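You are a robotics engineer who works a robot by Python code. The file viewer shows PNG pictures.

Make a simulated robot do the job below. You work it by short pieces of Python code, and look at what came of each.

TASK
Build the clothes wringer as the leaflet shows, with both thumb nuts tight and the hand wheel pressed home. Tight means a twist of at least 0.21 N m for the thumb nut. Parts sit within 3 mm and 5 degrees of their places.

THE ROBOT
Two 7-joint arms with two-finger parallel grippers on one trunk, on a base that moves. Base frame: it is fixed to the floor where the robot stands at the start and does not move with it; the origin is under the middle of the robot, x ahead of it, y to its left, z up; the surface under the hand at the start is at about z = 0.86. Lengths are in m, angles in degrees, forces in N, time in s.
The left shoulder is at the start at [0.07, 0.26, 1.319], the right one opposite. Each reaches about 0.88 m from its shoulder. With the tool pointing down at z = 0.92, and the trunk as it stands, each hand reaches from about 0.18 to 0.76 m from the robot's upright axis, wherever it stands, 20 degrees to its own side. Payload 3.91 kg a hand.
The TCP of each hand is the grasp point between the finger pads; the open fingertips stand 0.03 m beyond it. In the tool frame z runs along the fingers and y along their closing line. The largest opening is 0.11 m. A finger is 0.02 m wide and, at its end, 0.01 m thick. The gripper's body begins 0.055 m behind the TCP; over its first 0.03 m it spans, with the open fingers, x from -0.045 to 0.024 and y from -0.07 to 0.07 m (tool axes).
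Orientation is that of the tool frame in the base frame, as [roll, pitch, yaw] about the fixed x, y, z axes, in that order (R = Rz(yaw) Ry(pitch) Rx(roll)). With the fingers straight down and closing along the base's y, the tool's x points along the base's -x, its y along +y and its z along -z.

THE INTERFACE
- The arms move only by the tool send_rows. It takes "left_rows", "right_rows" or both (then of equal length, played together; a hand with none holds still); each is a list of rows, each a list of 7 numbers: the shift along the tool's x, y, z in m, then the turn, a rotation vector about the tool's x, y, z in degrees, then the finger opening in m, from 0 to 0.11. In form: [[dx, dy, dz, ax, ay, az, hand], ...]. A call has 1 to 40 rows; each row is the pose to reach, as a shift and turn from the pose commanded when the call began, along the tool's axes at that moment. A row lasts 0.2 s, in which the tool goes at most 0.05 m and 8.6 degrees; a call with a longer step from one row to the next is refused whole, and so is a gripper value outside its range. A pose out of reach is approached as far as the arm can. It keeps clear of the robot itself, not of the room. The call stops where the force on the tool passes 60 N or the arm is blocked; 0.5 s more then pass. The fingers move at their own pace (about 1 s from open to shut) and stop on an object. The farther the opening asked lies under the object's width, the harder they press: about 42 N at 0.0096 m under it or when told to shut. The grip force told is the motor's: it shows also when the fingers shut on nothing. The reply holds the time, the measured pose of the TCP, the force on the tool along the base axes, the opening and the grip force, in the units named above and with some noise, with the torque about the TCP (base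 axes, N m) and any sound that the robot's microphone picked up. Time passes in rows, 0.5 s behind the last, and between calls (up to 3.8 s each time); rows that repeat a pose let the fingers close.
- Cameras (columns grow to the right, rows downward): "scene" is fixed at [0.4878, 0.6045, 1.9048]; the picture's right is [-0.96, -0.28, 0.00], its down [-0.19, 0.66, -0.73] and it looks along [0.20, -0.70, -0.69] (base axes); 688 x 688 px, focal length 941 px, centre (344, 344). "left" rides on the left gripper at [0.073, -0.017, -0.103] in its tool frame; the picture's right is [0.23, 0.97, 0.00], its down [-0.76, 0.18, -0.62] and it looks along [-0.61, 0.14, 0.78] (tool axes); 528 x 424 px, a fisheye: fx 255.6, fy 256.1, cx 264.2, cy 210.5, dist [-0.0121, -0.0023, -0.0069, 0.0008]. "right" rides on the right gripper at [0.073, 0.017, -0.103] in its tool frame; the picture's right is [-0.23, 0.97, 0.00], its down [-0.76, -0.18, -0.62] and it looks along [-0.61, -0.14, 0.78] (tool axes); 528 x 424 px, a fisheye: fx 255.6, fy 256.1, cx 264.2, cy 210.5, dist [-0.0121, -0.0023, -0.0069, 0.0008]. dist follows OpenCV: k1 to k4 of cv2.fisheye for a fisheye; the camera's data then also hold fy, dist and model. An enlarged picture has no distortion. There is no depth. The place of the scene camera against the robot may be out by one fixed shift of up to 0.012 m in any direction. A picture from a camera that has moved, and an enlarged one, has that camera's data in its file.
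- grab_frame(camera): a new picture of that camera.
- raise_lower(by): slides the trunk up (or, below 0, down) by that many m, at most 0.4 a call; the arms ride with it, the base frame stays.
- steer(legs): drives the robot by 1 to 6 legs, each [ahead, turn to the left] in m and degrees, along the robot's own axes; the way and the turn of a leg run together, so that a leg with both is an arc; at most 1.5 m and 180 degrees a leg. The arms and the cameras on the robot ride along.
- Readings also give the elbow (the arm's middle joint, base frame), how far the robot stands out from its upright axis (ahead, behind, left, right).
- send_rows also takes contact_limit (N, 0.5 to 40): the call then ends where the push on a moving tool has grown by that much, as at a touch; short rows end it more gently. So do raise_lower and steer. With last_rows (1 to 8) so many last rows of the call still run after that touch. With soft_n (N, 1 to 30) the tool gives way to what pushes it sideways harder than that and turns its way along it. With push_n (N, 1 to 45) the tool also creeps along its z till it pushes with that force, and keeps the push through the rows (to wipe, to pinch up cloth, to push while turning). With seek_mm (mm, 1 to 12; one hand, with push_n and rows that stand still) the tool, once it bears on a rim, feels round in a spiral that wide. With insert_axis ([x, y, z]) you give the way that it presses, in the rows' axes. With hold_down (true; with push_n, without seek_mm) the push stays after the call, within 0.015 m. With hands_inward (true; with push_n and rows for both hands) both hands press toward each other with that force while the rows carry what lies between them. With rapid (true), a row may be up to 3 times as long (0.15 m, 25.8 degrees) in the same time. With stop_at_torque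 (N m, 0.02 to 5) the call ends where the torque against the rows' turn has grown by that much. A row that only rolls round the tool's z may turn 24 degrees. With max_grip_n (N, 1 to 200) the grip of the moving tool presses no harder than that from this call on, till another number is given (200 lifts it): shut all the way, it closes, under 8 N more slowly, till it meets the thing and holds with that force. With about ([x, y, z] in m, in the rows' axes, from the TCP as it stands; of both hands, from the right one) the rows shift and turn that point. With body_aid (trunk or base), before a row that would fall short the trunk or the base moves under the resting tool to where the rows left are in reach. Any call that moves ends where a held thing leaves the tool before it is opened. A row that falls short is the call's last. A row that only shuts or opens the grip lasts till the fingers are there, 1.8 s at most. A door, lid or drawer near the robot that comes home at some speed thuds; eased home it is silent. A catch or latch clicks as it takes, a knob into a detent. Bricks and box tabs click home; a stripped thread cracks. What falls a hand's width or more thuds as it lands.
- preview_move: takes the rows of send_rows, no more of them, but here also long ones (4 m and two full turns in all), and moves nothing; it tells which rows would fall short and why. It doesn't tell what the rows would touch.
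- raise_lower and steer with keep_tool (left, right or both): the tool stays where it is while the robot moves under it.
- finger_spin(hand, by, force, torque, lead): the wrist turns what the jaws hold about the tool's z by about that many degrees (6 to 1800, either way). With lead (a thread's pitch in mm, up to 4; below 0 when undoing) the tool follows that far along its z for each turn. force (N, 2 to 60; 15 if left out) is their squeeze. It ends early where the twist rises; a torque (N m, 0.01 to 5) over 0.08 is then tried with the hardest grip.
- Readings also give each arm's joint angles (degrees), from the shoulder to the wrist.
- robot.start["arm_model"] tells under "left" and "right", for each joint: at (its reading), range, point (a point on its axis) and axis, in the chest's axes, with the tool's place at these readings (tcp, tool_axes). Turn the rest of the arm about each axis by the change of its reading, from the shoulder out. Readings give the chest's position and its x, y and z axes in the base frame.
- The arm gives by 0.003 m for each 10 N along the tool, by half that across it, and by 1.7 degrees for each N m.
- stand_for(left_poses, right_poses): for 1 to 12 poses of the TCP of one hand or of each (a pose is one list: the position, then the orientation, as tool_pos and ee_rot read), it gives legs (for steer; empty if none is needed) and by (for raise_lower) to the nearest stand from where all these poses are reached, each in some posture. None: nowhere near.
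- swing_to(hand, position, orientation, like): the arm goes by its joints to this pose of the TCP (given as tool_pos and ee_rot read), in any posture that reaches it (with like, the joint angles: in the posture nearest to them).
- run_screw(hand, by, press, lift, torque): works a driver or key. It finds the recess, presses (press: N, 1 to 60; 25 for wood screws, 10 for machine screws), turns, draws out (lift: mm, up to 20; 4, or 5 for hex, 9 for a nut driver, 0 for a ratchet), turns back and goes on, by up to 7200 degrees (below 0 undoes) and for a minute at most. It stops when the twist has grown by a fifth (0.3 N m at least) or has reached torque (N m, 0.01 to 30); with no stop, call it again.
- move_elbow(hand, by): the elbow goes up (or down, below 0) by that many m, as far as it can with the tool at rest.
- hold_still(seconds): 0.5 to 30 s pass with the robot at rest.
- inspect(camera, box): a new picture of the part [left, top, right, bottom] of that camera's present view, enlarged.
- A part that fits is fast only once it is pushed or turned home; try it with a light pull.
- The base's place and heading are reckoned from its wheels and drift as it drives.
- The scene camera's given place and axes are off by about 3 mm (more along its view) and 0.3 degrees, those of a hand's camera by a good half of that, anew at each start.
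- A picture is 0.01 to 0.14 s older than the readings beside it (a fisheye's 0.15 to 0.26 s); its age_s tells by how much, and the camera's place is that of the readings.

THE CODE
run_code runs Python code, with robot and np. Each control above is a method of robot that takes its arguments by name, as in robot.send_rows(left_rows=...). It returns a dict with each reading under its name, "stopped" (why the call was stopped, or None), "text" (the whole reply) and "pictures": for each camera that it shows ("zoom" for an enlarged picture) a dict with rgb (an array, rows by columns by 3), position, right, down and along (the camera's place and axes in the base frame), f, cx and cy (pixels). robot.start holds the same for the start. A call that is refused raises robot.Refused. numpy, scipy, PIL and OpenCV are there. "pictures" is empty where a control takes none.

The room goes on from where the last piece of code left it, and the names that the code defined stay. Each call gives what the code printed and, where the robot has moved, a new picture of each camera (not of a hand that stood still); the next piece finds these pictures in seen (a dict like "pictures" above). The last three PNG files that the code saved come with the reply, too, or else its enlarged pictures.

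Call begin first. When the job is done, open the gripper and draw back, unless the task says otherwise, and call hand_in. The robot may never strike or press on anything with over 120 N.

Request:
begin()

```text
The code runs in /workdir/runs/start0.
time_s: 0.0
left_tool_pos: [0.566, -0.0422, 1.2105]
left_ee_rot: [-180.0, -0.2, 180.0]
left_force: [0.4, -0.2, 0.5]
left_ft_torque: [0.0, 0.0, -0.01]
left_opening: 0.11
left_gripper_force: 0.1
left_joint angles: [117.4, -14.5, -112.9, 56.8, -80.2, 38.4, 159.2]
left_elbow: [0.395, 0.1365, 1.4733]
right_tool_pos: [0.338, -0.515, 1.1153]
right_ee_rot: [-179.9, 0.0, -179.9]
right_force: [-0.5, -0.3, -0.2]
right_ft_torque: [0.0, 0.0, 0.0]
right_opening: 0.11
right_gripper_force: 0.0
right_joint angles: [-14.2, 126.5, -11.0, 126.2, -47.6, 13.6, 132.6]
right_elbow: [0.1546, -0.5675, 1.5251]
trunk travel left (down, up): [-0.829, 0.111]
robot x, y, heading: [-0.0028, -0.0018, 0.1]
stands out: [0.618, 0.284, 0.329, 0.65]
chest position: [0.0001, 0.0002, 1.3184]
chest axes: [[1.0, 0.0, -0.0002], [0.0, 1.0, 0.0003], [0.0002, -0.0003, 1.0]]
at 0 s; pictures: scene, right, left
```

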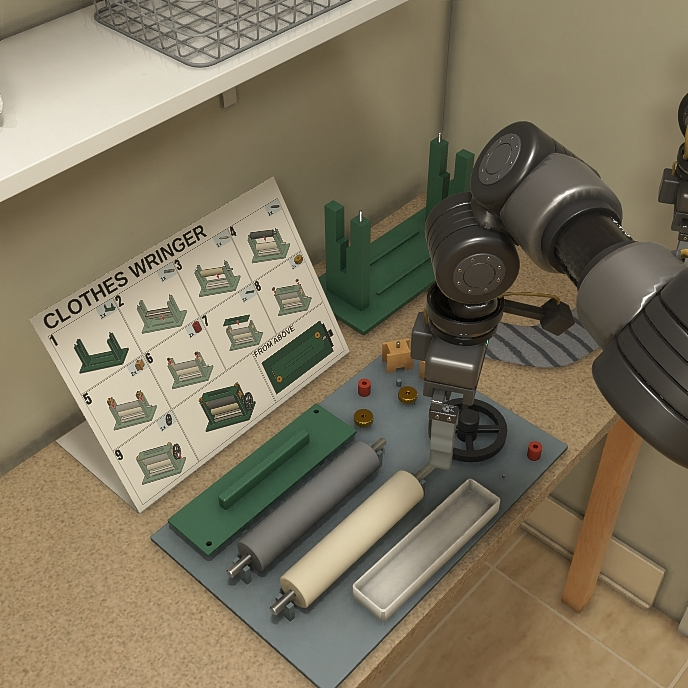

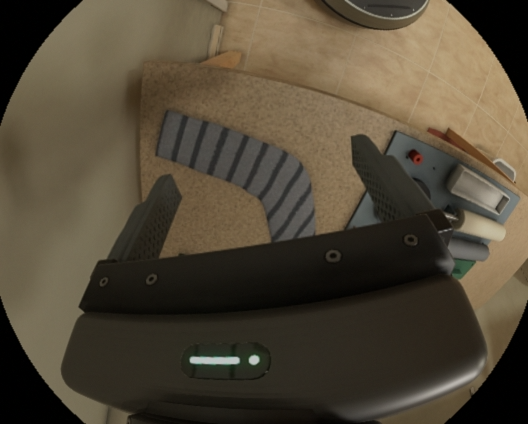

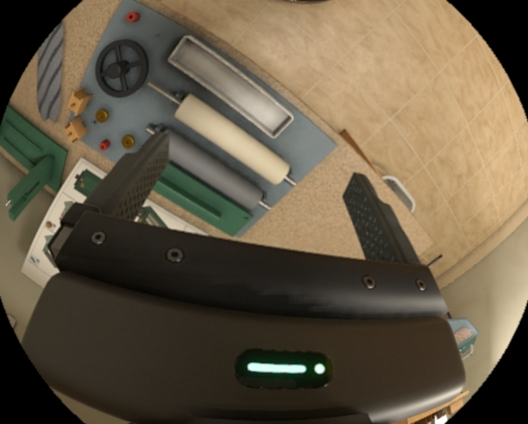

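```python
from PIL import Image
import cv2, json
def save(p,name):
    Image.fromarray(np.asarray(p['rgb'] if isinstance(p,dict) else p).astype(np.uint8)).save(name)
r=robot.inspect(camera='scene',box=[20,170,360,510])
print(r['text']); print({k:v for k,v in r['pictures']['zoom'].items() if k!='rgb'}, r['pictures']['zoom']['rgb'].shape)
r=robot.inspect(camera='scene',box=[40,285,200,445])
r=robot.inspect(camera='scene',box=[180,180,340,340])
print({k:v for k,v in robot.start.items() if k not in('pictures','text')})
```

```text
2.02 times; it has an f, cx and cy of its own
{'position': array([0.4878, 0.6045, 1.9048]), 'right': array([-0.9606, -0.2779,  0.    ]), 'down': array([-0.1907,  0.659 , -0.7276]), 'along': array([ 0.2022, -0.6989, -0.686 ]), 'f': 1904.8, 'cx': 655.6, 'cy': 352.1, 'age_s': 0.065} (688, 688, 3)
{'stopped': None, 'time_s': 0.0, 'left_tool_pos': [0.566, -0.0422, 1.2105], 'left_ee_rot': [-180.0, -0.2, 180.0], 'left_force': [0.4, -0.2, 0.5], 'left_ft_torque': [0.0, 0.0, -0.01], 'left_opening': 0.11, 'left_gripper_force': 0.1, 'left_joint angles': [117.4, -14.5, -112.9, 56.8, -80.2, 38.4, 159.2], 'left_elbow': [0.395, 0.1365, 1.4733], 'right_tool_pos': [0.338, -0.515, 1.1153], 'right_ee_rot': [-179.9, 0.0, -179.9], 'right_force': [-0.5, -0.3, -0.2], 'right_ft_torque': [0.0, 0.0, 0.0], 'right_opening': 0.11, 'right_gripper_force': 0.0, 'right_joint angles': [-14.2, 126.5, -11.0, 126.2, -47.6, 13.6, 132.6], 'right_elbow': [0.1546, -0.5675, 1.5251], 'trunk travel left (down, up)': [-0.829, 0.111], 'robot x, y, heading': [-0.0028, -0.0018, 0.1], 'stands out': [0.618, 0.284, 0.329, 0.65], 'chest position': [0.0001, 0.0002, 1.3184], 'chest axes': [[1.0, 0.0, -0.0002], [0.0, 1.0, 0.0003], [0.0002, -0.0003, 1.0]], 'arm_model': {'left': {'at': [117.43, -14.49, -112.85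, 56.85, -80.24, 38.37, 159.2], 'range': [[-66.0, 170.0], [-23.0, 147.0], [-147.0, 147.0], [2.0, 144.0], [-84.0, 84.0], [-115.0, 115.0], [-172.0, 172.0]], 'point': [[0.0698, 0.1882, 0.0], [0.0698, 0.2605, 0.0], [0.1673, 0.2321, 0.0507], [0.3941, 0.1382, 0.1549], [0.521, -0.0582, 0.1432], [0.5659, -0.0411, 0.0824], [0.5658, -0.0412, 0.0274]], 'axis': [[0.0, -1.0, 0.0003], [-0.4609, 0.0002, 0.8875], [-0.8592, 0.2501, -0.4463], [0.5109, 0.3758, -0.7731], [-0.7334, -0.2786, -0.6201], [-0.3553, 0.9348, 0.0002], [0.0008, 0.0001, 1.0]], 'slides': [False, False, False, False, False, False, False], 'tcp': [0.5657, -0.0412, -0.1076], 'tool_axes': [[-1.0, -0.0002, 0.0008], [-0.0002, 1.0, -0.0001], [-0.0008, -0.0001, -1.0]]}, 'right': {'at': [-14.23, 126.53, -10.99, 126.17, -47.6, 13.63, 132.59], 'range': [[-66.0, 170.0], [-23.0, 147.0], [-147.0, 147.0], [2.0, 144.0], [-84.0, 84.0], [-115.0, 115.0], [-172.0, 172.0]], 'point': [[0.0698, -0.1874, 0.0001], [0.0698, -0.2598, 0.0002], [0.0864, -0.351, 0.0657], [0.1535, -0.5673, 0.2065], [0.3251, -0.5007, 0.0618], [0.3374, -0.5142, -0.0136], [0.3375, -0.5142, -0.0686]], 'axis': [[0.0, -1.0, 0.0003], [-0.9693, 0.0001, 0.2457], [0.1463, -0.8034, 0.5772], [0.3785, 0.5845, 0.7176], [0.6575, -0.7155, 0.236], [0.7363, 0.6766, 0.0001], [0.0003, -0.0002, -1.0]], 'slides': [False, False, False, False, False, False, False], 'tcp': [0.3375, -0.5142, -0.2036], 'tool_axes': [[-1.0, 0.0002, -0.0003], [0.0002, 1.0, -0.0002], [0.0003, -0.0002, -1.0]]}}}
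at 0 s; pictures: 002_zoom.png, 003_zoom.png, 004_zoom.png
```

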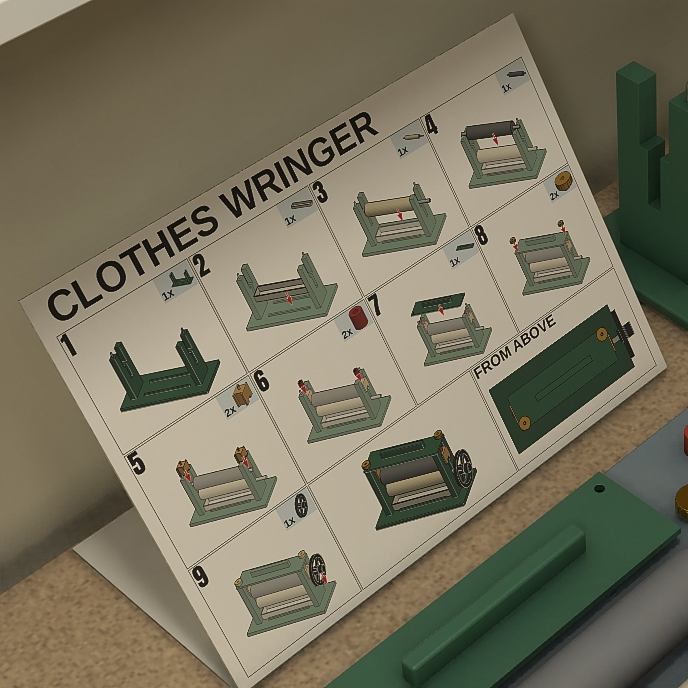

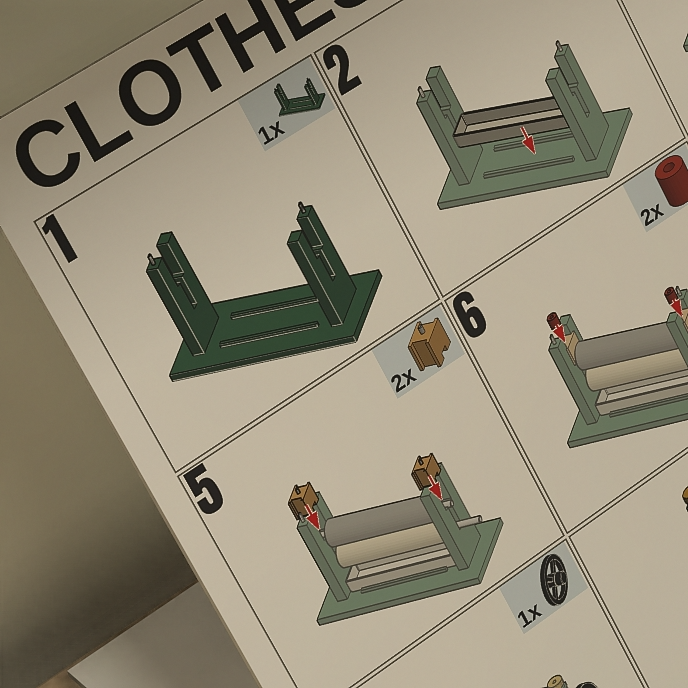

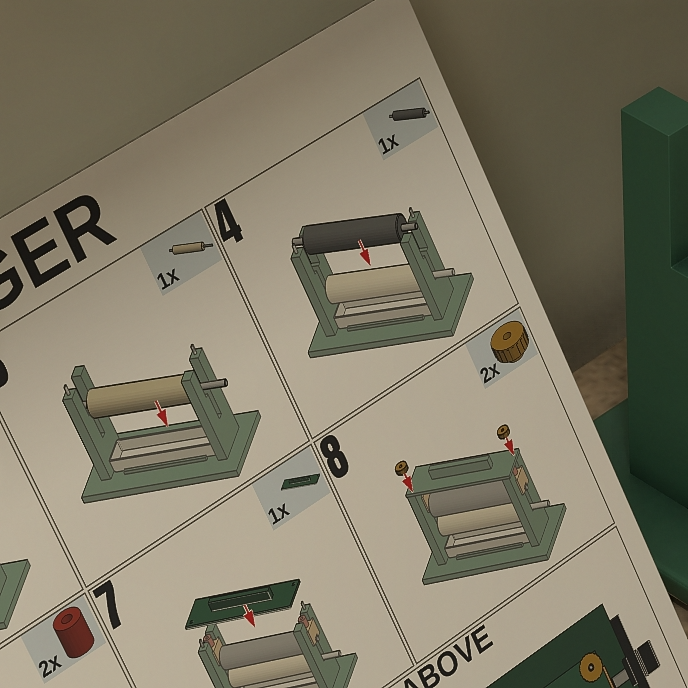

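```python
def zoom(cam,box,name=None):
    r=robot.inspect(camera=cam,box=box); p=r['pictures']['zoom']
    if name: save(p,name)
    return p
zoom('scene',[175,350,290,465]); zoom('scene',[240,300,355,415]); zoom('scene',[100,400,215,515]);
```

```text
at 0 s; pictures: 005_zoom.png, 006_zoom.png, 007_zoom.png
```

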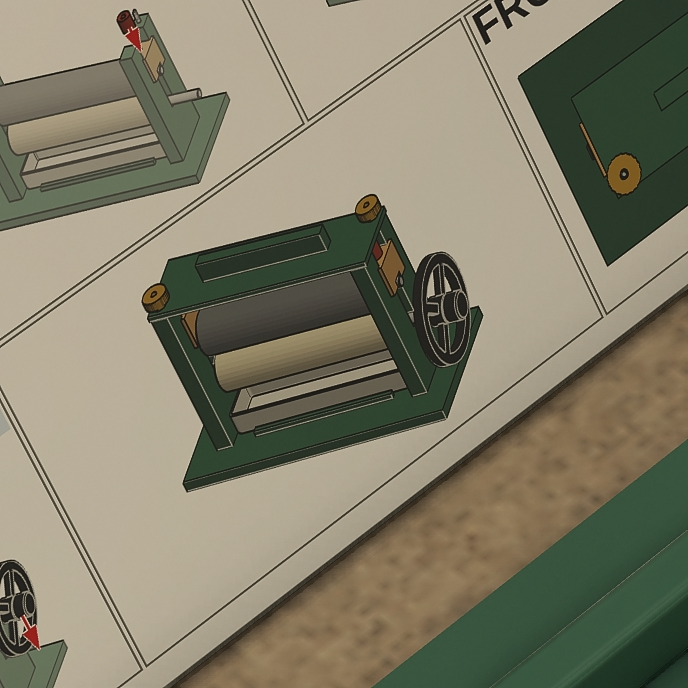

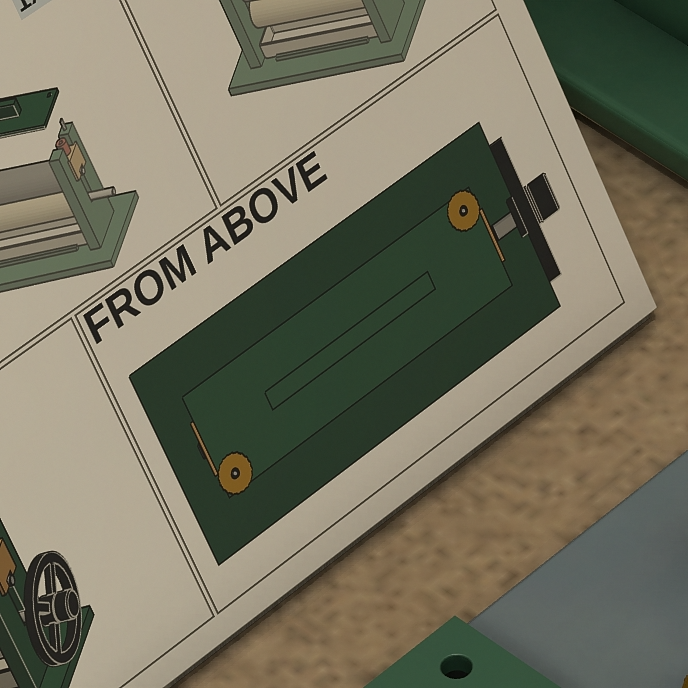

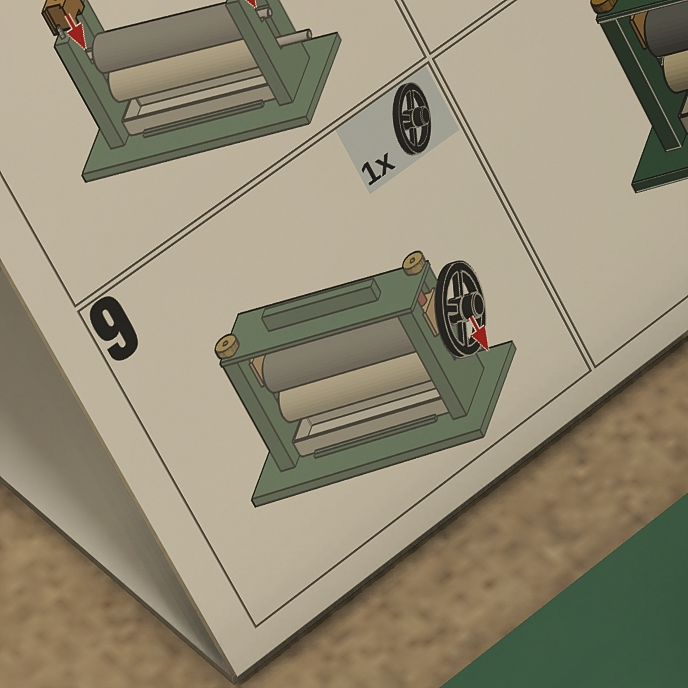

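```python
zoom('scene',[90,355,180,445]); zoom('scene',[140,310,230,400]); zoom('scene',[195,275,285,365]);
```

```text
at 0 s; pictures: 008_zoom.png, 009_zoom.png, 010_zoom.png
```

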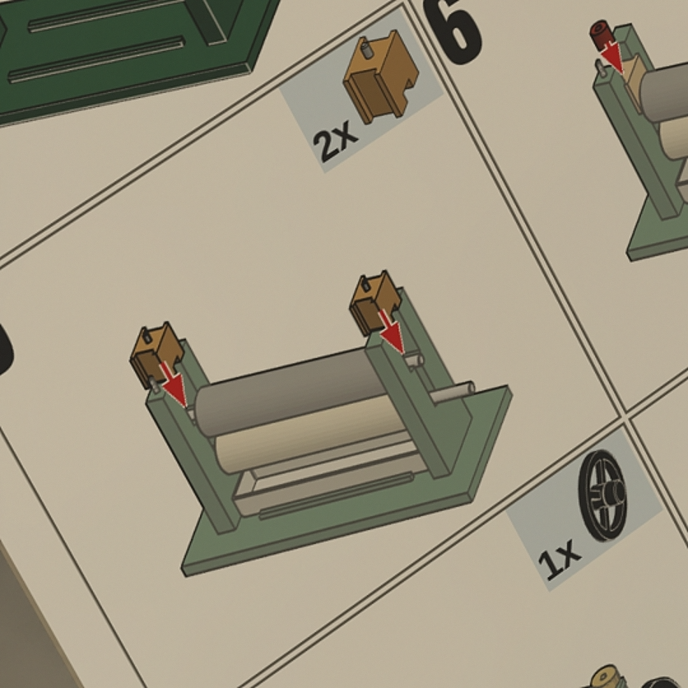

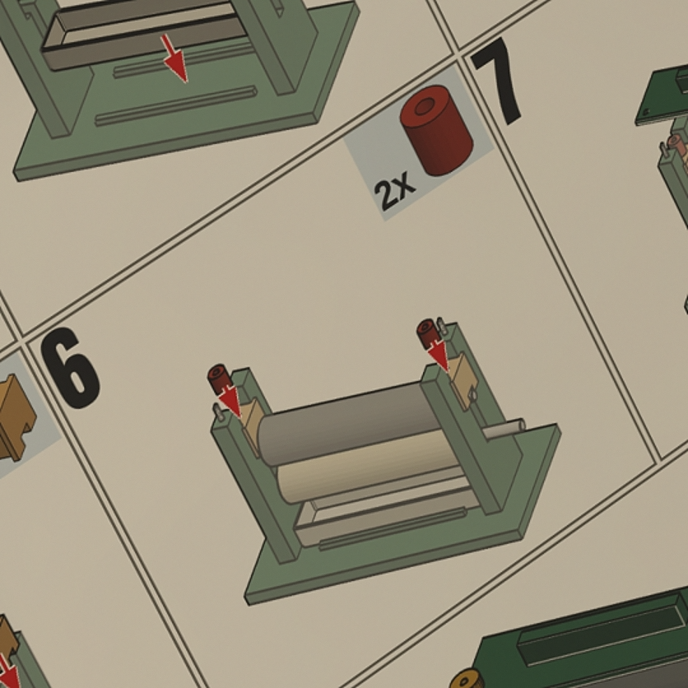

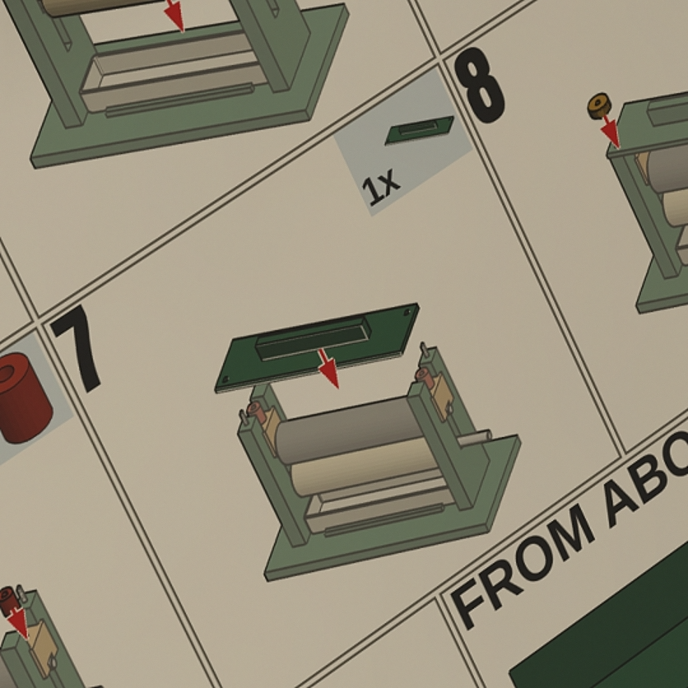

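```python
zoom('scene',[300,120,520,340]); zoom('scene',[330,320,470,460]); zoom('scene',[140,390,440,688]);
```

```text
at 0 s; pictures: 011_zoom.png, 012_zoom.png, 013_zoom.png
```

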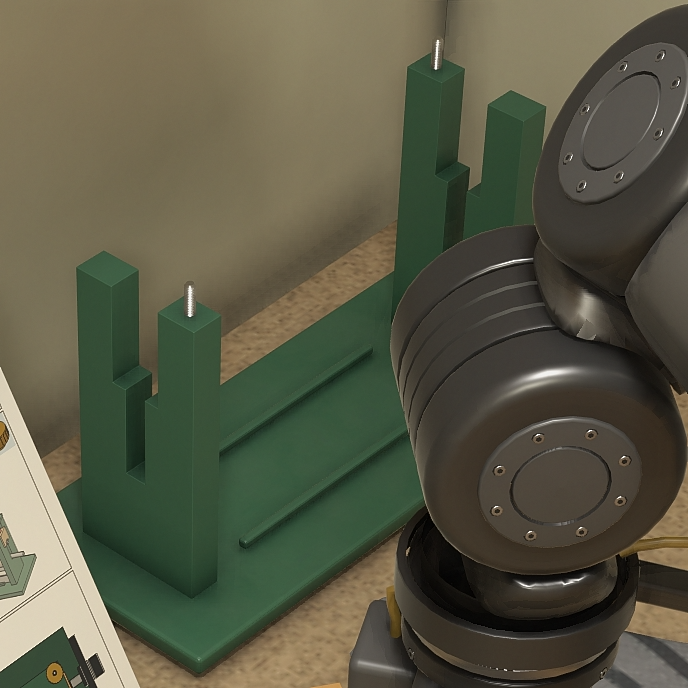

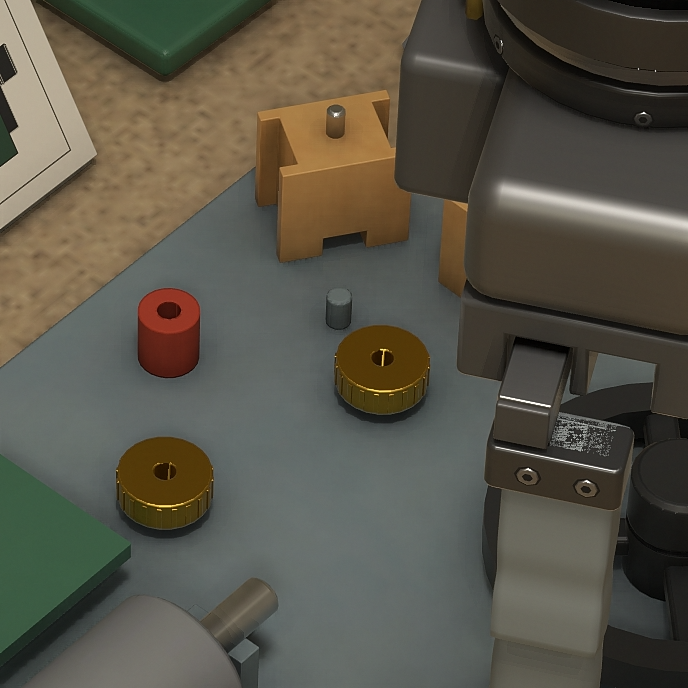

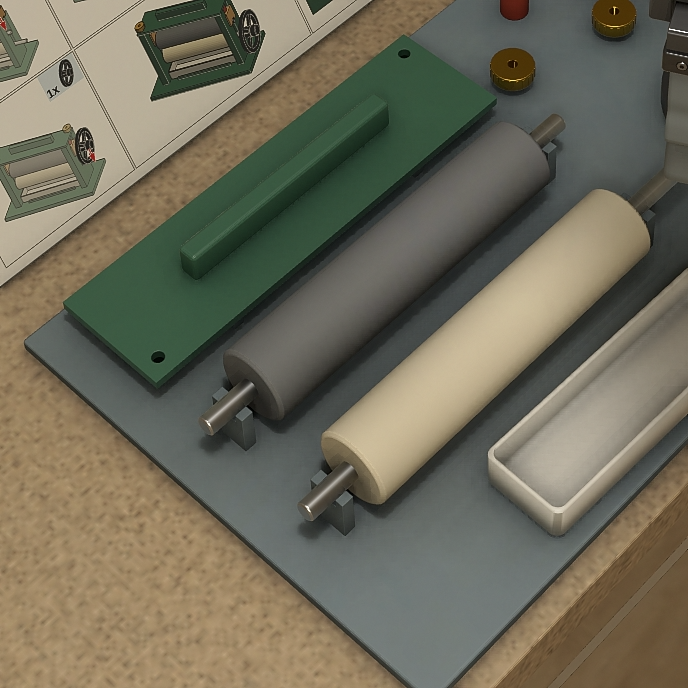

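```python
from scipy.spatial.transform import Rotation as Rot
np.set_printoptions(precision=4,suppress=True,linewidth=150)
S0=robot.start['pictures']
for k,p in S0.items(): print(k,{a:b for a,b in p.items() if a!='rgb'})
def ray(p,u,v):
    if p.get('dist') is not None and 'fish' in str(p.get('model')):
        K=np.array([[p['f'],0,p['cx']],[0,p.get('fy',p['f']),p['cy']],[0,0,1.]])
        xd=(u-p['cx'])/K[0,0]; yd=(v-p['cy'])/K[1,1]
        td=np.hypot(xd,yd); k=p['dist']; t=td
        for _ in range(20):
            t=td/(1+k[0]*t**2+k[1]*t**4+k[2]*t**6+k[3]*t**8)
        s=np.sin(t)/max(td,1e-9)
        d=np.array([xd*s,yd*s,np.cos(t)])
    else:
        d=np.array([(u-p['cx'])/p['f'],(v-p['cy'])/p.get('fy',p['f']),1.])
    w=d[0]*np.array(p['right'])+d[1]*np.array(p['down'])+d[2]*np.array(p['along'])
    return np.array(p['position']),w/np.linalg.norm(w)
def onz(p,u,v,z):
    o,d=ray(p,u,v); return o+d*(z-o[2])/d[2]
def proj(p,X):
    X=np.asarray(X,float)-np.array(p['position'])
    c=np.array([X@np.array(p['right']),X@np.array(p['down']),X@np.array(p['along'])])
    if p.get('dist') is not None and 'fish' in str(p.get('model')):
        r=np.hypot(c[0],c[1]); t=np.arctan2(r,c[2]); k=p['dist']
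        td=t*(1+k[0]*t**2+k[1]*t**4+k[2]*t**6+k[3]*t**8)
        return np.array([p['cx']+p['f']*td*c[0]/max(r,1e-12),p['cy']+p.get('fy',p['f'])*td*c[1]/max(r,1e-12)])
    return np.array([p['cx']+p['f']*c[0]/c[2],p['cy']+p.get('fy',p['f'])*c[1]/c[2]])
def tri(obs):
    A=np.zeros((3,3));b=np.zeros(3);rs=[]
    for p,u,v in obs:
        o,d=ray(p,u,v); M=np.eye(3)-np.outer(d,d); A+=M;b+=M@o; rs.append((o,M))
    X=np.linalg.solve(A,b)
    return X,[round(float(np.linalg.norm(M@(X-o))*1000),2) for o,M in rs]
sc=S0['scene']
for n,(u,v,z) in dict(matL=(151,539,.863),matR=(567,447,.863),matN=(335,688,.863),wheel=(468,428,.88),nut1=(363,416,.875),nut2=(407,394,.875),spr1=(364,382,.88),spr2=(535,446,.88),blk=(397,352,.89),frameCorner=(363,335,.86),trayA=(355,585,.885),trayB=(472,478,.885),tedge1=(350,688,.86),tedge2=(610,415,.86),wall1=(0,478,.86),wall2=(420,195,.86),leaf1=(139,512,.86),leaf2=(349,352,.86),leaf3=(56,442,.86),topA=(208,544,.875),topB=(317,411,.875),creamA=(275,611,.89),creamB=(432,470,.89),greyA=(230,574,.89),greyB=(383,441,.89)).items():
    print(n,onz(sc,u,v,z))
```

```text
scene {'position': array([0.4878, 0.6045, 1.9048]), 'right': array([-0.9606, -0.2779,  0.    ]), 'down': array([-0.1907,  0.659 , -0.7276]), 'along': array([ 0.2022, -0.6989, -0.686 ]), 'f': 941.3, 'cx': 344.0, 'cy': 344.0, 'age_s': 0.065}
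right {'position': array([ 0.2647, -0.4967,  1.2189]), 'right': array([ 0.2285,  0.9735, -0.0017]), 'down': array([ 0.7619, -0.1778,  0.6227]), 'along': array([ 0.6059, -0.1437, -0.7825]), 'f': 255.6, 'cx': 264.2, 'cy': 210.5, 'fy': 256.1, 'dist': array([-0.0121, -0.0023, -0.0069,  0.0008]), 'model': 'fisheye', 'age_s': 0.184}
left {'position': array([ 0.4954, -0.0591,  1.3133]), 'right': array([-0.2283,  0.9736,  0.0004]), 'down': array([0.762 , 0.1785, 0.6225]), 'along': array([ 0.606 ,  0.1424, -0.7826]), 'f': 255.6, 'cx': 264.2, 'cy': 210.5, 'fy': 256.1, 'dist': array([-0.0121, -0.0023, -0.0069,  0.0008]), 'model': 'fisheye', 'age_s': 0.179}
matL [ 0.9356 -0.0248  0.863 ]
matR [ 0.4249 -0.338   0.863 ]
matN [0.6429 0.1061 0.863 ]
wheel [ 0.5678 -0.319   0.88  ]
nut1 [ 0.7214 -0.3037  0.875 ]
nut2 [ 0.6694 -0.3654  0.875 ]
spr1 [ 0.7372 -0.367   0.88  ]
spr2 [ 0.4699 -0.3118  0.88  ]
blk [ 0.7026 -0.4349  0.89  ]
frameCorner [ 0.7719 -0.4892  0.86  ]
trayA [ 0.654  -0.0191  0.885 ]
trayB [ 0.5452 -0.2258  0.885 ]
tedge1 [0.6265 0.0998 0.86  ]
tedge2 [ 0.3699 -0.4217  0.86  ]
wall1 [ 1.184  -0.0618  0.86  ]
wall2 [ 0.7712 -0.9067  0.86  ]
leaf1 [ 0.9711 -0.0624  0.86  ]
leaf2 [ 0.7829 -0.4442  0.86  ]
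leaf3 [ 1.141  -0.1434  0.86  ]
topA [ 0.8559 -0.031   0.875 ]
topB [ 0.7895 -0.2944  0.875 ]
creamA [0.7363 0.0455 0.89  ]
creamB [ 0.6003 -0.2202  0.89  ]
greyA [0.8073 0.0121 0.89  ]
greyB [ 0.6782 -0.2523  0.89  ]
at 0 s; pictures: none, as the robot has not moved
```

```python
ST=dict(robot.start)
LOG=[]
def upd(r):
    global ST
    for k,v in r.items():
        if k not in('pictures','text'): ST[k]=v
    LOG.append({k:v for k,v in r.items() if k!='pictures'})
    return r
def pose(h):
    return np.array(ST[h+'_tool_pos'],float),Rot.from_euler('xyz',ST[h+'_ee_rot'],degrees=True).as_matrix()
def eul(R): return Rot.from_matrix(R).as_euler('xyz',degrees=True).tolist()
OPEN={'left':0.11,'right':0.11}
def mkrows(h,wps,opening=None,v=0.03,w=6.0,hold=0,ease=True):
    p0,R0=pose(h); op=OPEN[h] if opening is None else opening
    rows=[]; pa,Ra=p0,R0
    for (pb,Rb) in wps:
        pb=pa if pb is None else np.asarray(pb,float); Rb=Ra if Rb is None else Rb
        rv=Rot.from_matrix(Ra.T@Rb).as_rotvec()
        n=max(1,int(np.ceil(max(np.linalg.norm(pb-pa)/v,np.degrees(np.linalg.norm(rv))/w)-1e-6)))
        for i in range(1,n+1):
            s=i/n; p=pa+(pb-pa)*s; R=Ra@Rot.from_rotvec(rv*s).as_matrix()
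            rows.append(list(R0.T@(p-p0))+list(np.degrees(Rot.from_matrix(R0.T@R).as_rotvec()))+[op])
        pa,Ra=pb,Rb
    rows+= [rows[-1]]*hold
    return [[float(x) for x in r] for r in rows]
def rep(h,r=None):
    print(h,'t',ST['time_s'],'pos',ST[h+'_tool_pos'],'rot',ST[h+'_ee_rot'],'F',ST[h+'_force'],'T',ST[h+'_ft_torque'],'op',ST[h+'_opening'],'gf',ST[h+'_gripper_force'],'stop',ST.get('stopped'))
    if r is not None:
        ex=[l for l in r['text'].split('\n') if not l.startswith(('left_','right_','time_s','trunk travel','robot x','stands out','chest'))]
        if ex: print('   >>',' | '.join(ex))
def go(h,p=None,R=None,opening=None,v=0.03,w=6.0,hold=0,wps=None,quiet=False,**kw):
    if opening is not None: OPEN[h]=opening
    rows=mkrows(h,wps or [(p,R)],None,v,w,hold)
    assert len(rows)<=40,len(rows)
    r=upd(robot.send_rows(**{h+'_rows':rows},**kw))
    if not quiet: rep(h,r)
    return r
def prev(h,p=None,R=None,wps=None):
    r=robot.preview_move(**{h+'_rows':mkrows(h,wps or [(p,R)],None,0.08,15)}); print(r['text']); return r
def Rdown(yaw): # yaw 0: camera on the -x side, closing along y
    return Rot.from_euler('z',yaw,degrees=True).as_matrix()@np.diag([-1.,1,-1])
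r=go('left',[0.40,0.22,1.21],Rdown(0))
print(r['text'])
```

```text
left t 2.0 pos [0.5151, 0.0414, 1.2089] rot [179.9, -0.2, 180.0] F [0.0, -0.1, 0.9] T [-0.01, 0.01, -0.02] op 0.11 gf 0.1 stop None
   >> left hand out of reach, approached as far as the arm can: row 4 (row 4: joint 5, 7 at its end (1 is at the shoulder); short by 0.015 m and 0.0 degrees) | left joints allow a turn about the tool's z of: [360.0, 0.0]
time_s: 2.0
left_tool_pos: [0.5151, 0.0414, 1.2089]
left_ee_rot: [179.9, -0.2, 180.0]
left_force: [0.0, -0.1, 0.9]
left_ft_torque: [-0.01, 0.01, -0.02]
left_opening: 0.11
left_gripper_force: 0.1
left_joint angles: [116.6, 4.8, -100.6, 88.3, -82.6, 26.7, 172.8]
left_elbow: [0.4113, 0.2571, 1.4823]
left hand out of reach, approached as far as the arm can: row 4 (row 4: joint 5, 7 at its end (1 is at the shoulder); short by 0.015 m and 0.0 degrees)
right_tool_pos: [0.338, -0.5155, 1.115]
right_ee_rot: [-179.9, 0.0, -179.9]
right_force: [-0.2, 0.0, 0.3]
right_ft_torque: [-0.02, 0.0, 0.01]
right_opening: 0.11
right_gripper_force: 0.1
right_joint angles: [-14.2, 126.6, -11.0, 126.1, -47.6, 13.8, 132.5]
right_elbow: [0.1534, -0.5659, 1.5239]
left joints allow a turn about the tool's z of: [360.0, 0.0]
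trunk travel left (down, up): [-0.829, 0.111]
robot x, y, heading: [-0.0028, -0.0018, 0.1]
stands out: [0.562, 0.284, 0.329, 0.65]
chest position: [-0.0004, -0.0004, 1.3182]
chest axes: [[1.0, 0.0, 0.0], [0.0, 1.0, 0.0005], [0.0, -0.0005, 1.0]]
at 2 s; pictures: scene, left
```

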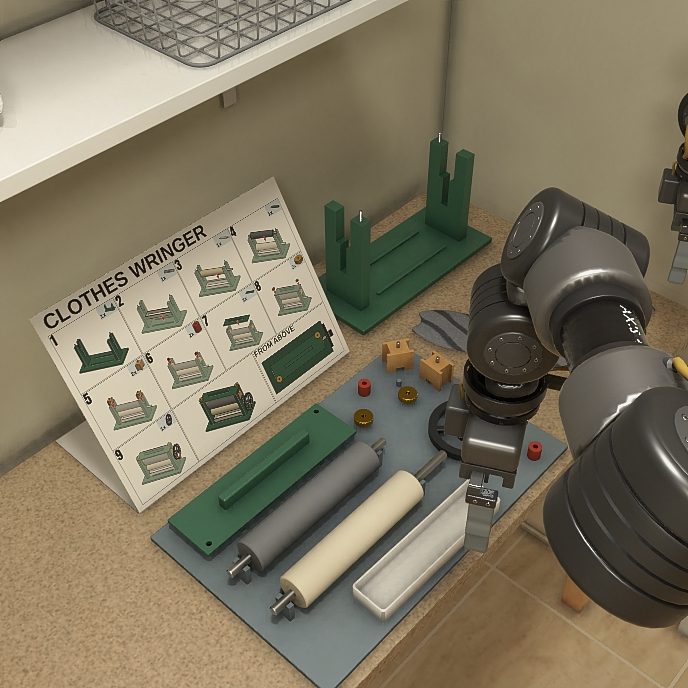

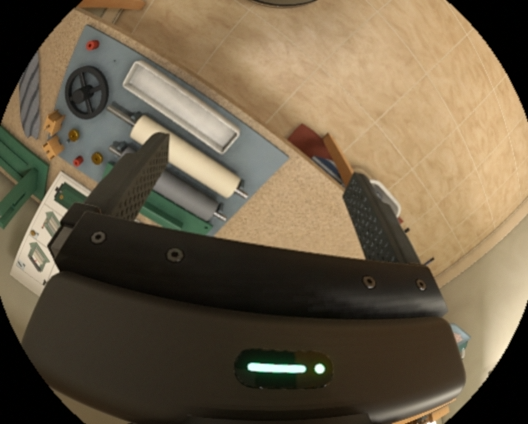

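```python
zF=zoom('scene',[305,125,515,335]); zP=zoom('scene',[340,320,470,450]); zR=zoom('scene',[458,380,688,610])
AM=robot.start['arm_model']
def fk(h,q,full=False):
    m=AM[h]; T=np.eye(4); pts=[];axs=[]
    for i in range(7):
        a=np.array(m['axis'][i]);a/=np.linalg.norm(a);p=np.array(m['point'][i])
        pts.append(T[:3,:3]@p+T[:3,3]);axs.append(T[:3,:3]@a)
        R=Rot.from_rotvec(a*np.radians(q[i]-m['at'][i])).as_matrix()
        E=np.eye(4);E[:3,:3]=R;E[:3,3]=p-R@p
        T=T@E
    p=T[:3,:3]@np.array(m['tcp'])+T[:3,3]; R=T[:3,:3]@np.array(m['tool_axes']).T
    return (p,R,np.array(pts),np.array(axs)) if full else (p,R)
for h in('left','right'):
    p,R=fk(h,ST[h+'_joint angles']);print(p+np.array(ST['chest position']),eul(R),ST[h+'_tool_pos'])
    p,R,pts,ax=fk(h,[0,0,0,0,0,0,0],True);print(p,R,pts,ax,sep='\n')
sc=seen['scene']
for n,(u,v,z) in dict(c1=(363,335,.86),c2=(492,242,.86)).items(): print(n,onz(sc,u,v,z))
```

```text
[0.5159 0.0424 1.2114] [-179.9458587996502, 0.05053548876856051, -179.96847115940758] [0.5151, 0.0414, 1.2089]
[ 0.0701  0.2601 -0.8779]
[[-1.      0.0001  0.0002]
 [ 0.0001  1.     -0.0003]
 [-0.0002 -0.0003 -1.    ]]
[[ 0.0698  0.1882  0.    ]
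 [ 0.0698  0.2605 -0.    ]
 [ 0.0699  0.2605 -0.1135]
 [ 0.101   0.2603 -0.3784]
 [ 0.0699  0.2602 -0.6104]
 [ 0.07    0.2601 -0.6879]
 [ 0.0701  0.2602 -0.7429]]
[[ 0.     -1.      0.0003]
 [ 1.     -0.0001  0.0002]
 [-0.0003  0.0003  1.    ]
 [-0.0001 -1.      0.0004]
 [ 1.     -0.0001  0.0002]
 [-0.0001 -1.      0.0003]
 [-0.0002  0.0003  1.    ]]
[ 0.3372 -0.5147  1.1151] [179.9820205212547, -0.03486791258062009, -179.96026541136445] [0.338, -0.5155, 1.115]
[ 0.0699 -0.26   -0.8778]
[[-1.      0.0002  0.0002]
 [ 0.0002  1.     -0.0003]
 [-0.0002 -0.0003 -1.    ]]
[[ 0.0698 -0.1874  0.0001]
 [ 0.0698 -0.2598  0.0002]
 [ 0.0698 -0.2598 -0.1133]
 [ 0.1009 -0.2599 -0.3782]
 [ 0.0699 -0.26   -0.6102]
 [ 0.0699 -0.2599 -0.6878]
 [ 0.0699 -0.26   -0.7428]]
[[ 0.     -1.      0.0003]
 [-1.      0.     -0.0001]
 [ 0.0002 -0.0003 -1.    ]
 [-0.0001 -1.      0.0003]
 [-1.      0.0001 -0.0002]
 [-0.0002 -1.      0.0003]
 [ 0.0002 -0.0003 -1.    ]]
c1 [ 0.7719 -0.4892  0.86  ]
c2 [ 0.6114 -0.7962  0.86  ]
at 2 s; pictures: 016_zoom.png, 017_zoom.png, 018_zoom.png
```

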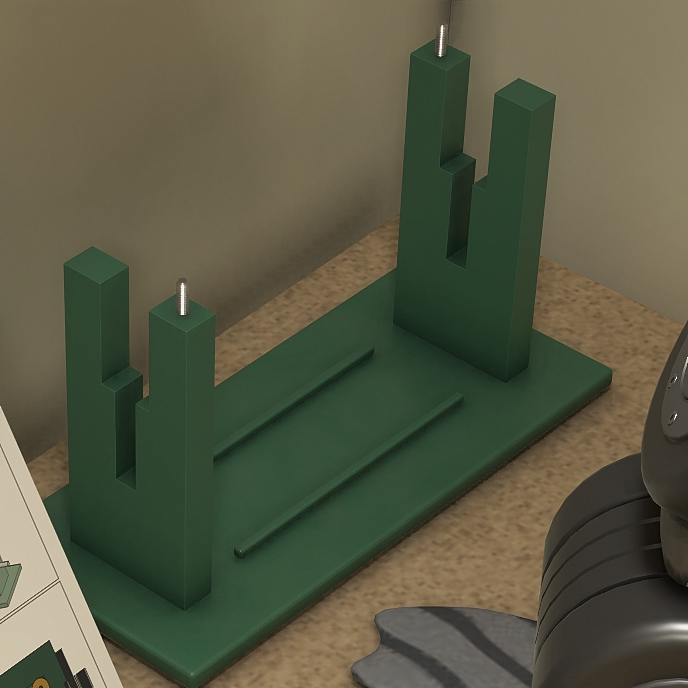

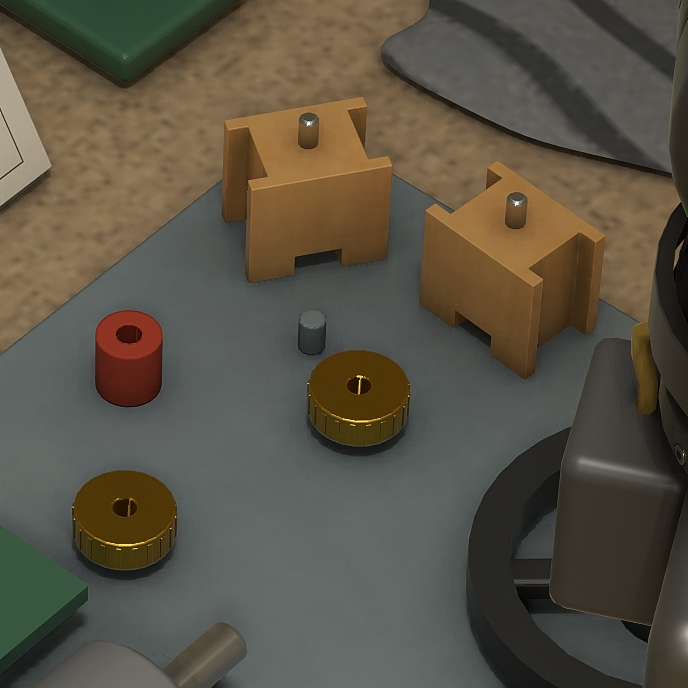

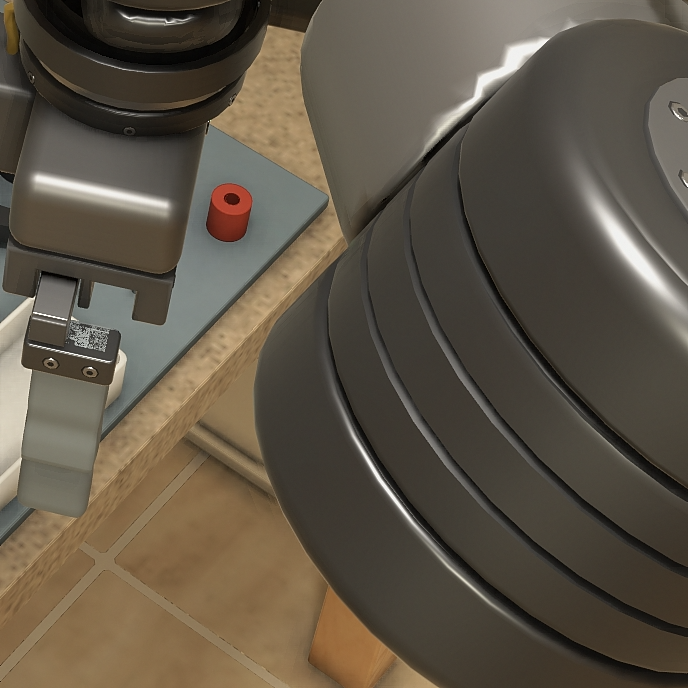

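```python
TH=np.radians(-26.2); N_=np.array([np.cos(TH),np.sin(TH),0]); U_=np.array([-np.sin(TH),np.cos(TH),0]); Z_=np.array([0,0,1.])
def toT(p): p=np.asarray(p); return np.array([p@N_,p@U_,p[2]])
def frT(n,u,z): return n*N_+u*U_+z*Z_
for n,(p,u,v,z) in dict(rw1=(zF,545,255,.86),rw2=(zF,688,322,.86),bw1=(zF,398,210,.86),bw2=(zF,30,455,.86),c1=(zF,192,690,.86),c2=(zF,611,386,.86),leg=(S0['scene'],580,612,0),bb=(S0['scene'],652,607,0),bb2=(S0['scene'],520,527,0)).items(): print(n,toT(onz(p,u,v,z)))
o,d=ray(sc,229,107); X=o+d*(1.089-o@N_)/(d@N_); print('bracket',toT(X))
def Rt(yaw,pitch=0,roll=0): # yaw about z, then the fingers lean forward by pitch, then roll about tool z
    return Rot.from_euler('z',yaw,degrees=True).as_matrix()@Rot.from_euler('y',-pitch,degrees=True).as_matrix()@np.diag([-1.,1,-1])@Rot.from_euler('z',roll,degrees=True).as_matrix()
print(Rt(0,40)[:,2], toT(pose('right')[0]),toT(ST['right_elbow']))
prev('right',frT(0.62,-0.28,1.17),Rt(-26,40))
```

```text
rw1 [ 1.0026 -0.519   0.86  ]
rw2 [ 0.9023 -0.5206  0.86  ]
bw1 [ 1.0957 -0.4974  0.86  ]
bw2 [ 1.0962 -0.1792  0.86  ]
c1 [ 0.9069 -0.0977  0.86  ]
c2 [ 0.8994 -0.4419  0.86  ]
leg [ 0.54   -0.4414  0.    ]
bb [ 0.4257 -0.5627  0.    ]
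bb2 [ 0.7738 -0.5432 -0.    ]
bracket [ 1.089  -0.011   1.2421]
[ 0.6428  0.     -0.766 ] [ 0.5309 -0.3133  1.115 ] [ 0.3875 -0.44    1.5239]
every row is in reach
at 2 s; pictures: scene
```

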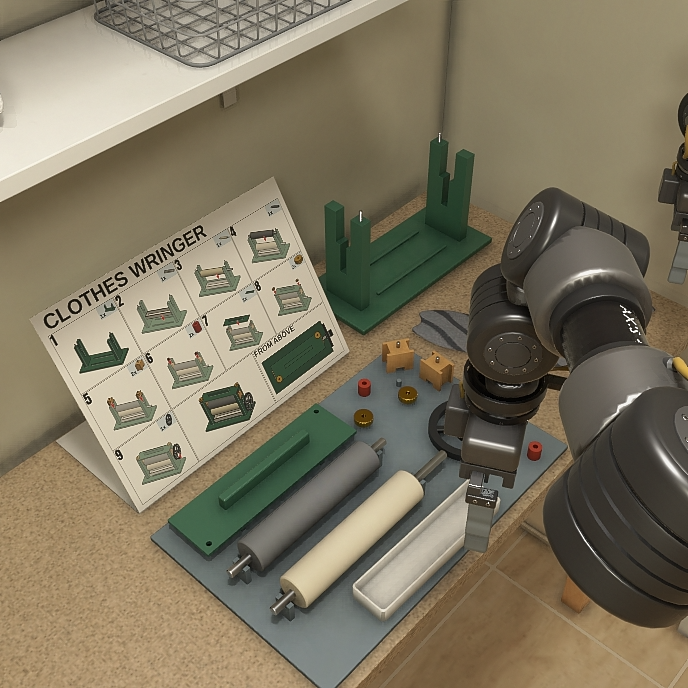

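```python
def elb(h): print(h,'elbowT',toT(ST[h+'_elbow']),'q',ST[h+'_joint angles'])
go('right',frT(0.56,-0.26,1.14),Rt(-8,10)); elb('right')
```

```text
right t 3.1 pos [0.3893, -0.4814, 1.1388] rot [179.7, 10.0, 172.0] F [-0.5, 0.0, 0.1] T [0.01, 0.0, 0.01] op 0.11 gf 0.0 stop None
   >> right joints allow a turn about the tool's z of: [20.0, -320.0]
right elbowT [ 0.3932 -0.4313  1.5329] q [-15.9, 128.0, -2.6, 128.6, -44.9, 7.5, 147.9]
at 3 s; pictures: scene, right
```

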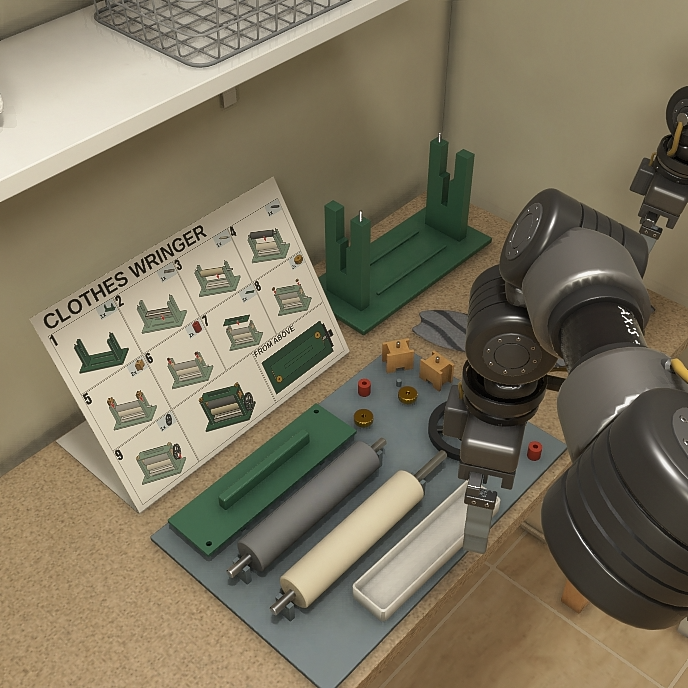

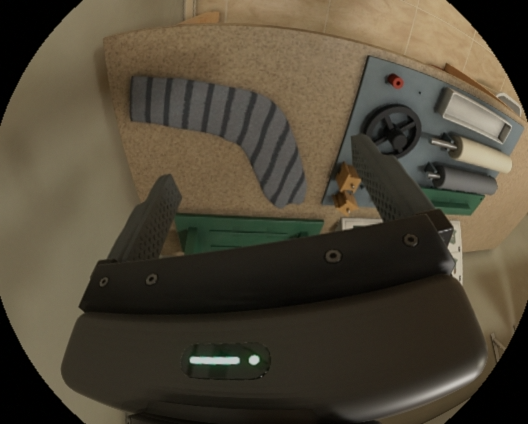

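```python
go('right',frT(0.64,-0.22,1.17),Rt(-10,30)); elb('right')
go('right',frT(0.72,-0.20,1.19),Rt(-12,55)); elb('right')
```

```text
right t 4.5 pos [0.4744, -0.4792, 1.1714] rot [-180.0, 29.9, 169.8] F [0.9, 0.5, -0.5] T [-0.01, -0.02, -0.01] op 0.11 gf 0.1 stop None
   >> right joints allow a turn about the tool's z of: [20.0, -320.0]
right elbowT [ 0.4021 -0.426   1.5263] q [-18.9, 127.3, 4.2, 125.7, -39.8, -8.1, 150.9]
right t 5.9 pos [0.5618, -0.496, 1.1879] rot [-179.4, 55.1, 168.6] F [-0.2, -0.4, -0.4] T [-0.02, -0.01, 0.01] op 0.11 gf 0.0 stop None
   >> right joints allow a turn about the tool's z of: [30.0, -320.0]
right elbowT [ 0.4264 -0.4364  1.4755] q [-28.5, 120.9, 9.7, 121.4, -25.3, -34.0, 140.3]
at 6 s; pictures: scene, right
```

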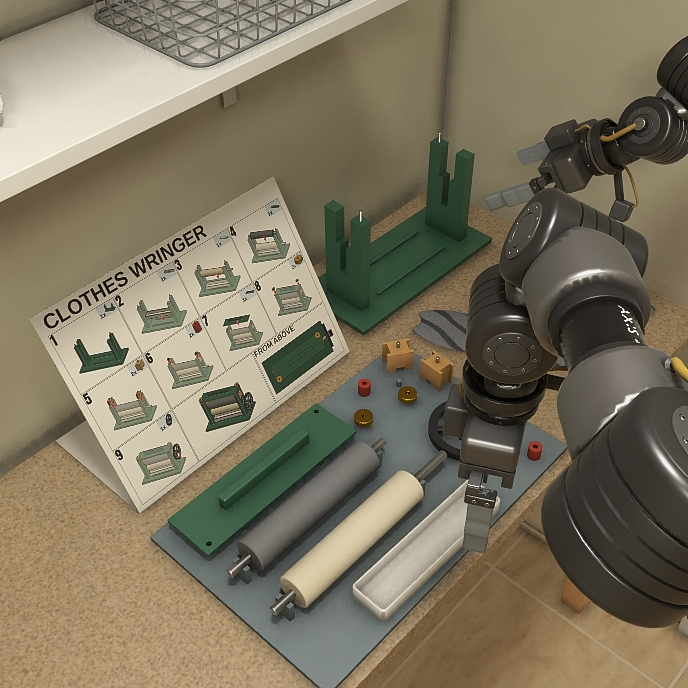

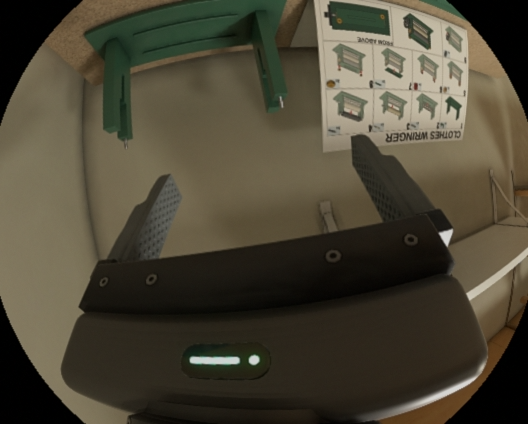

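```python
rA=seen['right']
zA=zoom('right',[70,0,310,200],'a.png')
print({k:v for k,v in zA.items() if k!='rgb'},zA['rgb'].shape)
go('right',frT(0.76,-0.17,1.27),Rt(-12,85)); elb('right')
```

```text
{'position': array([ 0.4413, -0.4535,  1.1881]), 'right': array([0.3289, 0.927 , 0.1807]), 'down': array([-0.1107, -0.1521,  0.9821]), 'along': array([ 0.9379, -0.3429,  0.0526]), 'f': 221.1, 'cx': 474.1, 'cy': 474.1, 'age_s': 0.17} (528, 528, 3)
right t 7.7 pos [0.6041, -0.4897, 1.273] rot [178.2, 85.0, 166.1] F [0.7, 0.1, -0.9] T [-0.04, 0.02, -0.01] op 0.11 gf 0.1 stop None
   >> right joints allow a turn about the tool's z of: [70.0, -290.0]
right elbowT [ 0.4354 -0.4666  1.4145] q [-39.2, 111.1, 18.3, 120.8, 15.5, -53.2, 101.6]
at 8 s; pictures: scene, right, a.png
```

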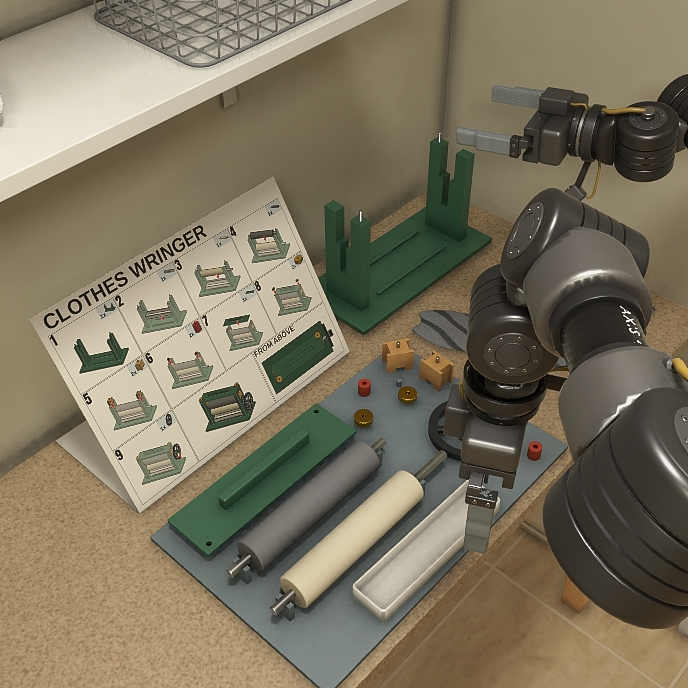

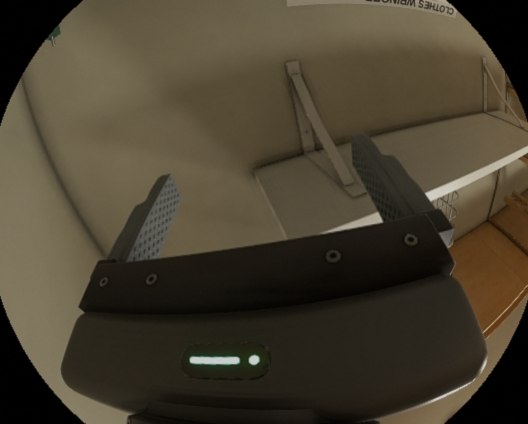

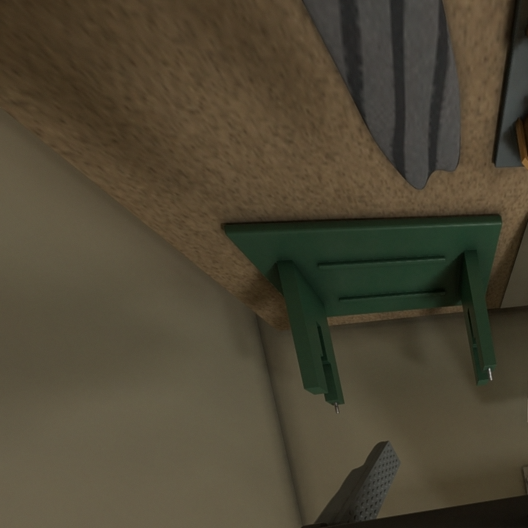

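```python
rB=seen['right']
def onn(p,u,v,n):
    o,d=ray(p,u,v); return o+d*(n-o@N_)/(d@N_)
X,e=tri([(sc,229,107),(rB,293,62),(rA,324,203)]);print('bracket',toT(X),e)
for nn in (1.10,1.12):
    print('shelf corner',toT(onn(rB,253,171,nn)),'wall corner',toT(onn(rB,45,155,nn)),toT(onn(sc,448,50,nn)),toT(onn(rA,87,190,nn)))
zs=onn(rB,253,171,1.11)[2]
print('front edge',toT(onz(rB,470,175,zs)),toT(onz(sc,200,110,zs)),toT(onz(sc,400,15,zs)))
go('right',frT(0.72,-0.20,1.19),Rt(-12,55)); elb('right')
go('right',frT(0.70,-0.18,1.15),Rt(-10,30)); elb('right')
```

```text
bracket [ 1.11   -0.0273  1.2239] [3.22, 3.83, 1.39]
shelf corner [ 1.1    -0.1481  1.4054] wall corner [ 1.1    -0.5401  1.214 ] [ 1.1    -0.538   1.1335] [ 1.1    -0.5341  1.0981]
shelf corner [ 1.12   -0.1466  1.414 ] wall corner [ 1.12   -0.556   1.2141] [ 1.12   -0.5658  1.1169] [ 1.12   -0.5469  1.0946]
front edge [0.8684 0.1763 1.4097] [0.8745 0.208  1.4097] [ 0.8676 -0.1083  1.4097]
right t 9.5 pos [0.5575, -0.4963, 1.1868] rot [-179.6, 55.1, 168.4] F [-0.3, -0.5, 0.0] T [-0.04, -0.02, 0.02] op 0.11 gf 0.1 stop None
   >> right joints allow a turn about the tool's z of: [30.0, -320.0]
right elbowT [ 0.4264 -0.4423  1.4729] q [-28.0, 119.7, 9.7, 121.7, -25.5, -34.2, 139.3]
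right t 10.9 pos [0.5485, -0.4701, 1.1522] rot [-179.9, 29.9, 170.2] F [-0.2, 0.5, -0.3] T [0.02, -0.01, 0.02] op 0.11 gf 0.1 stop None
   >> right joints allow a turn about the tool's z of: [20.0, -320.0]
right elbowT [ 0.4546 -0.3749  1.5138] q [-34.6, 132.5, 13.5, 113.2, -35.5, -5.6, 150.8]
at 11 s; pictures: scene, right
```

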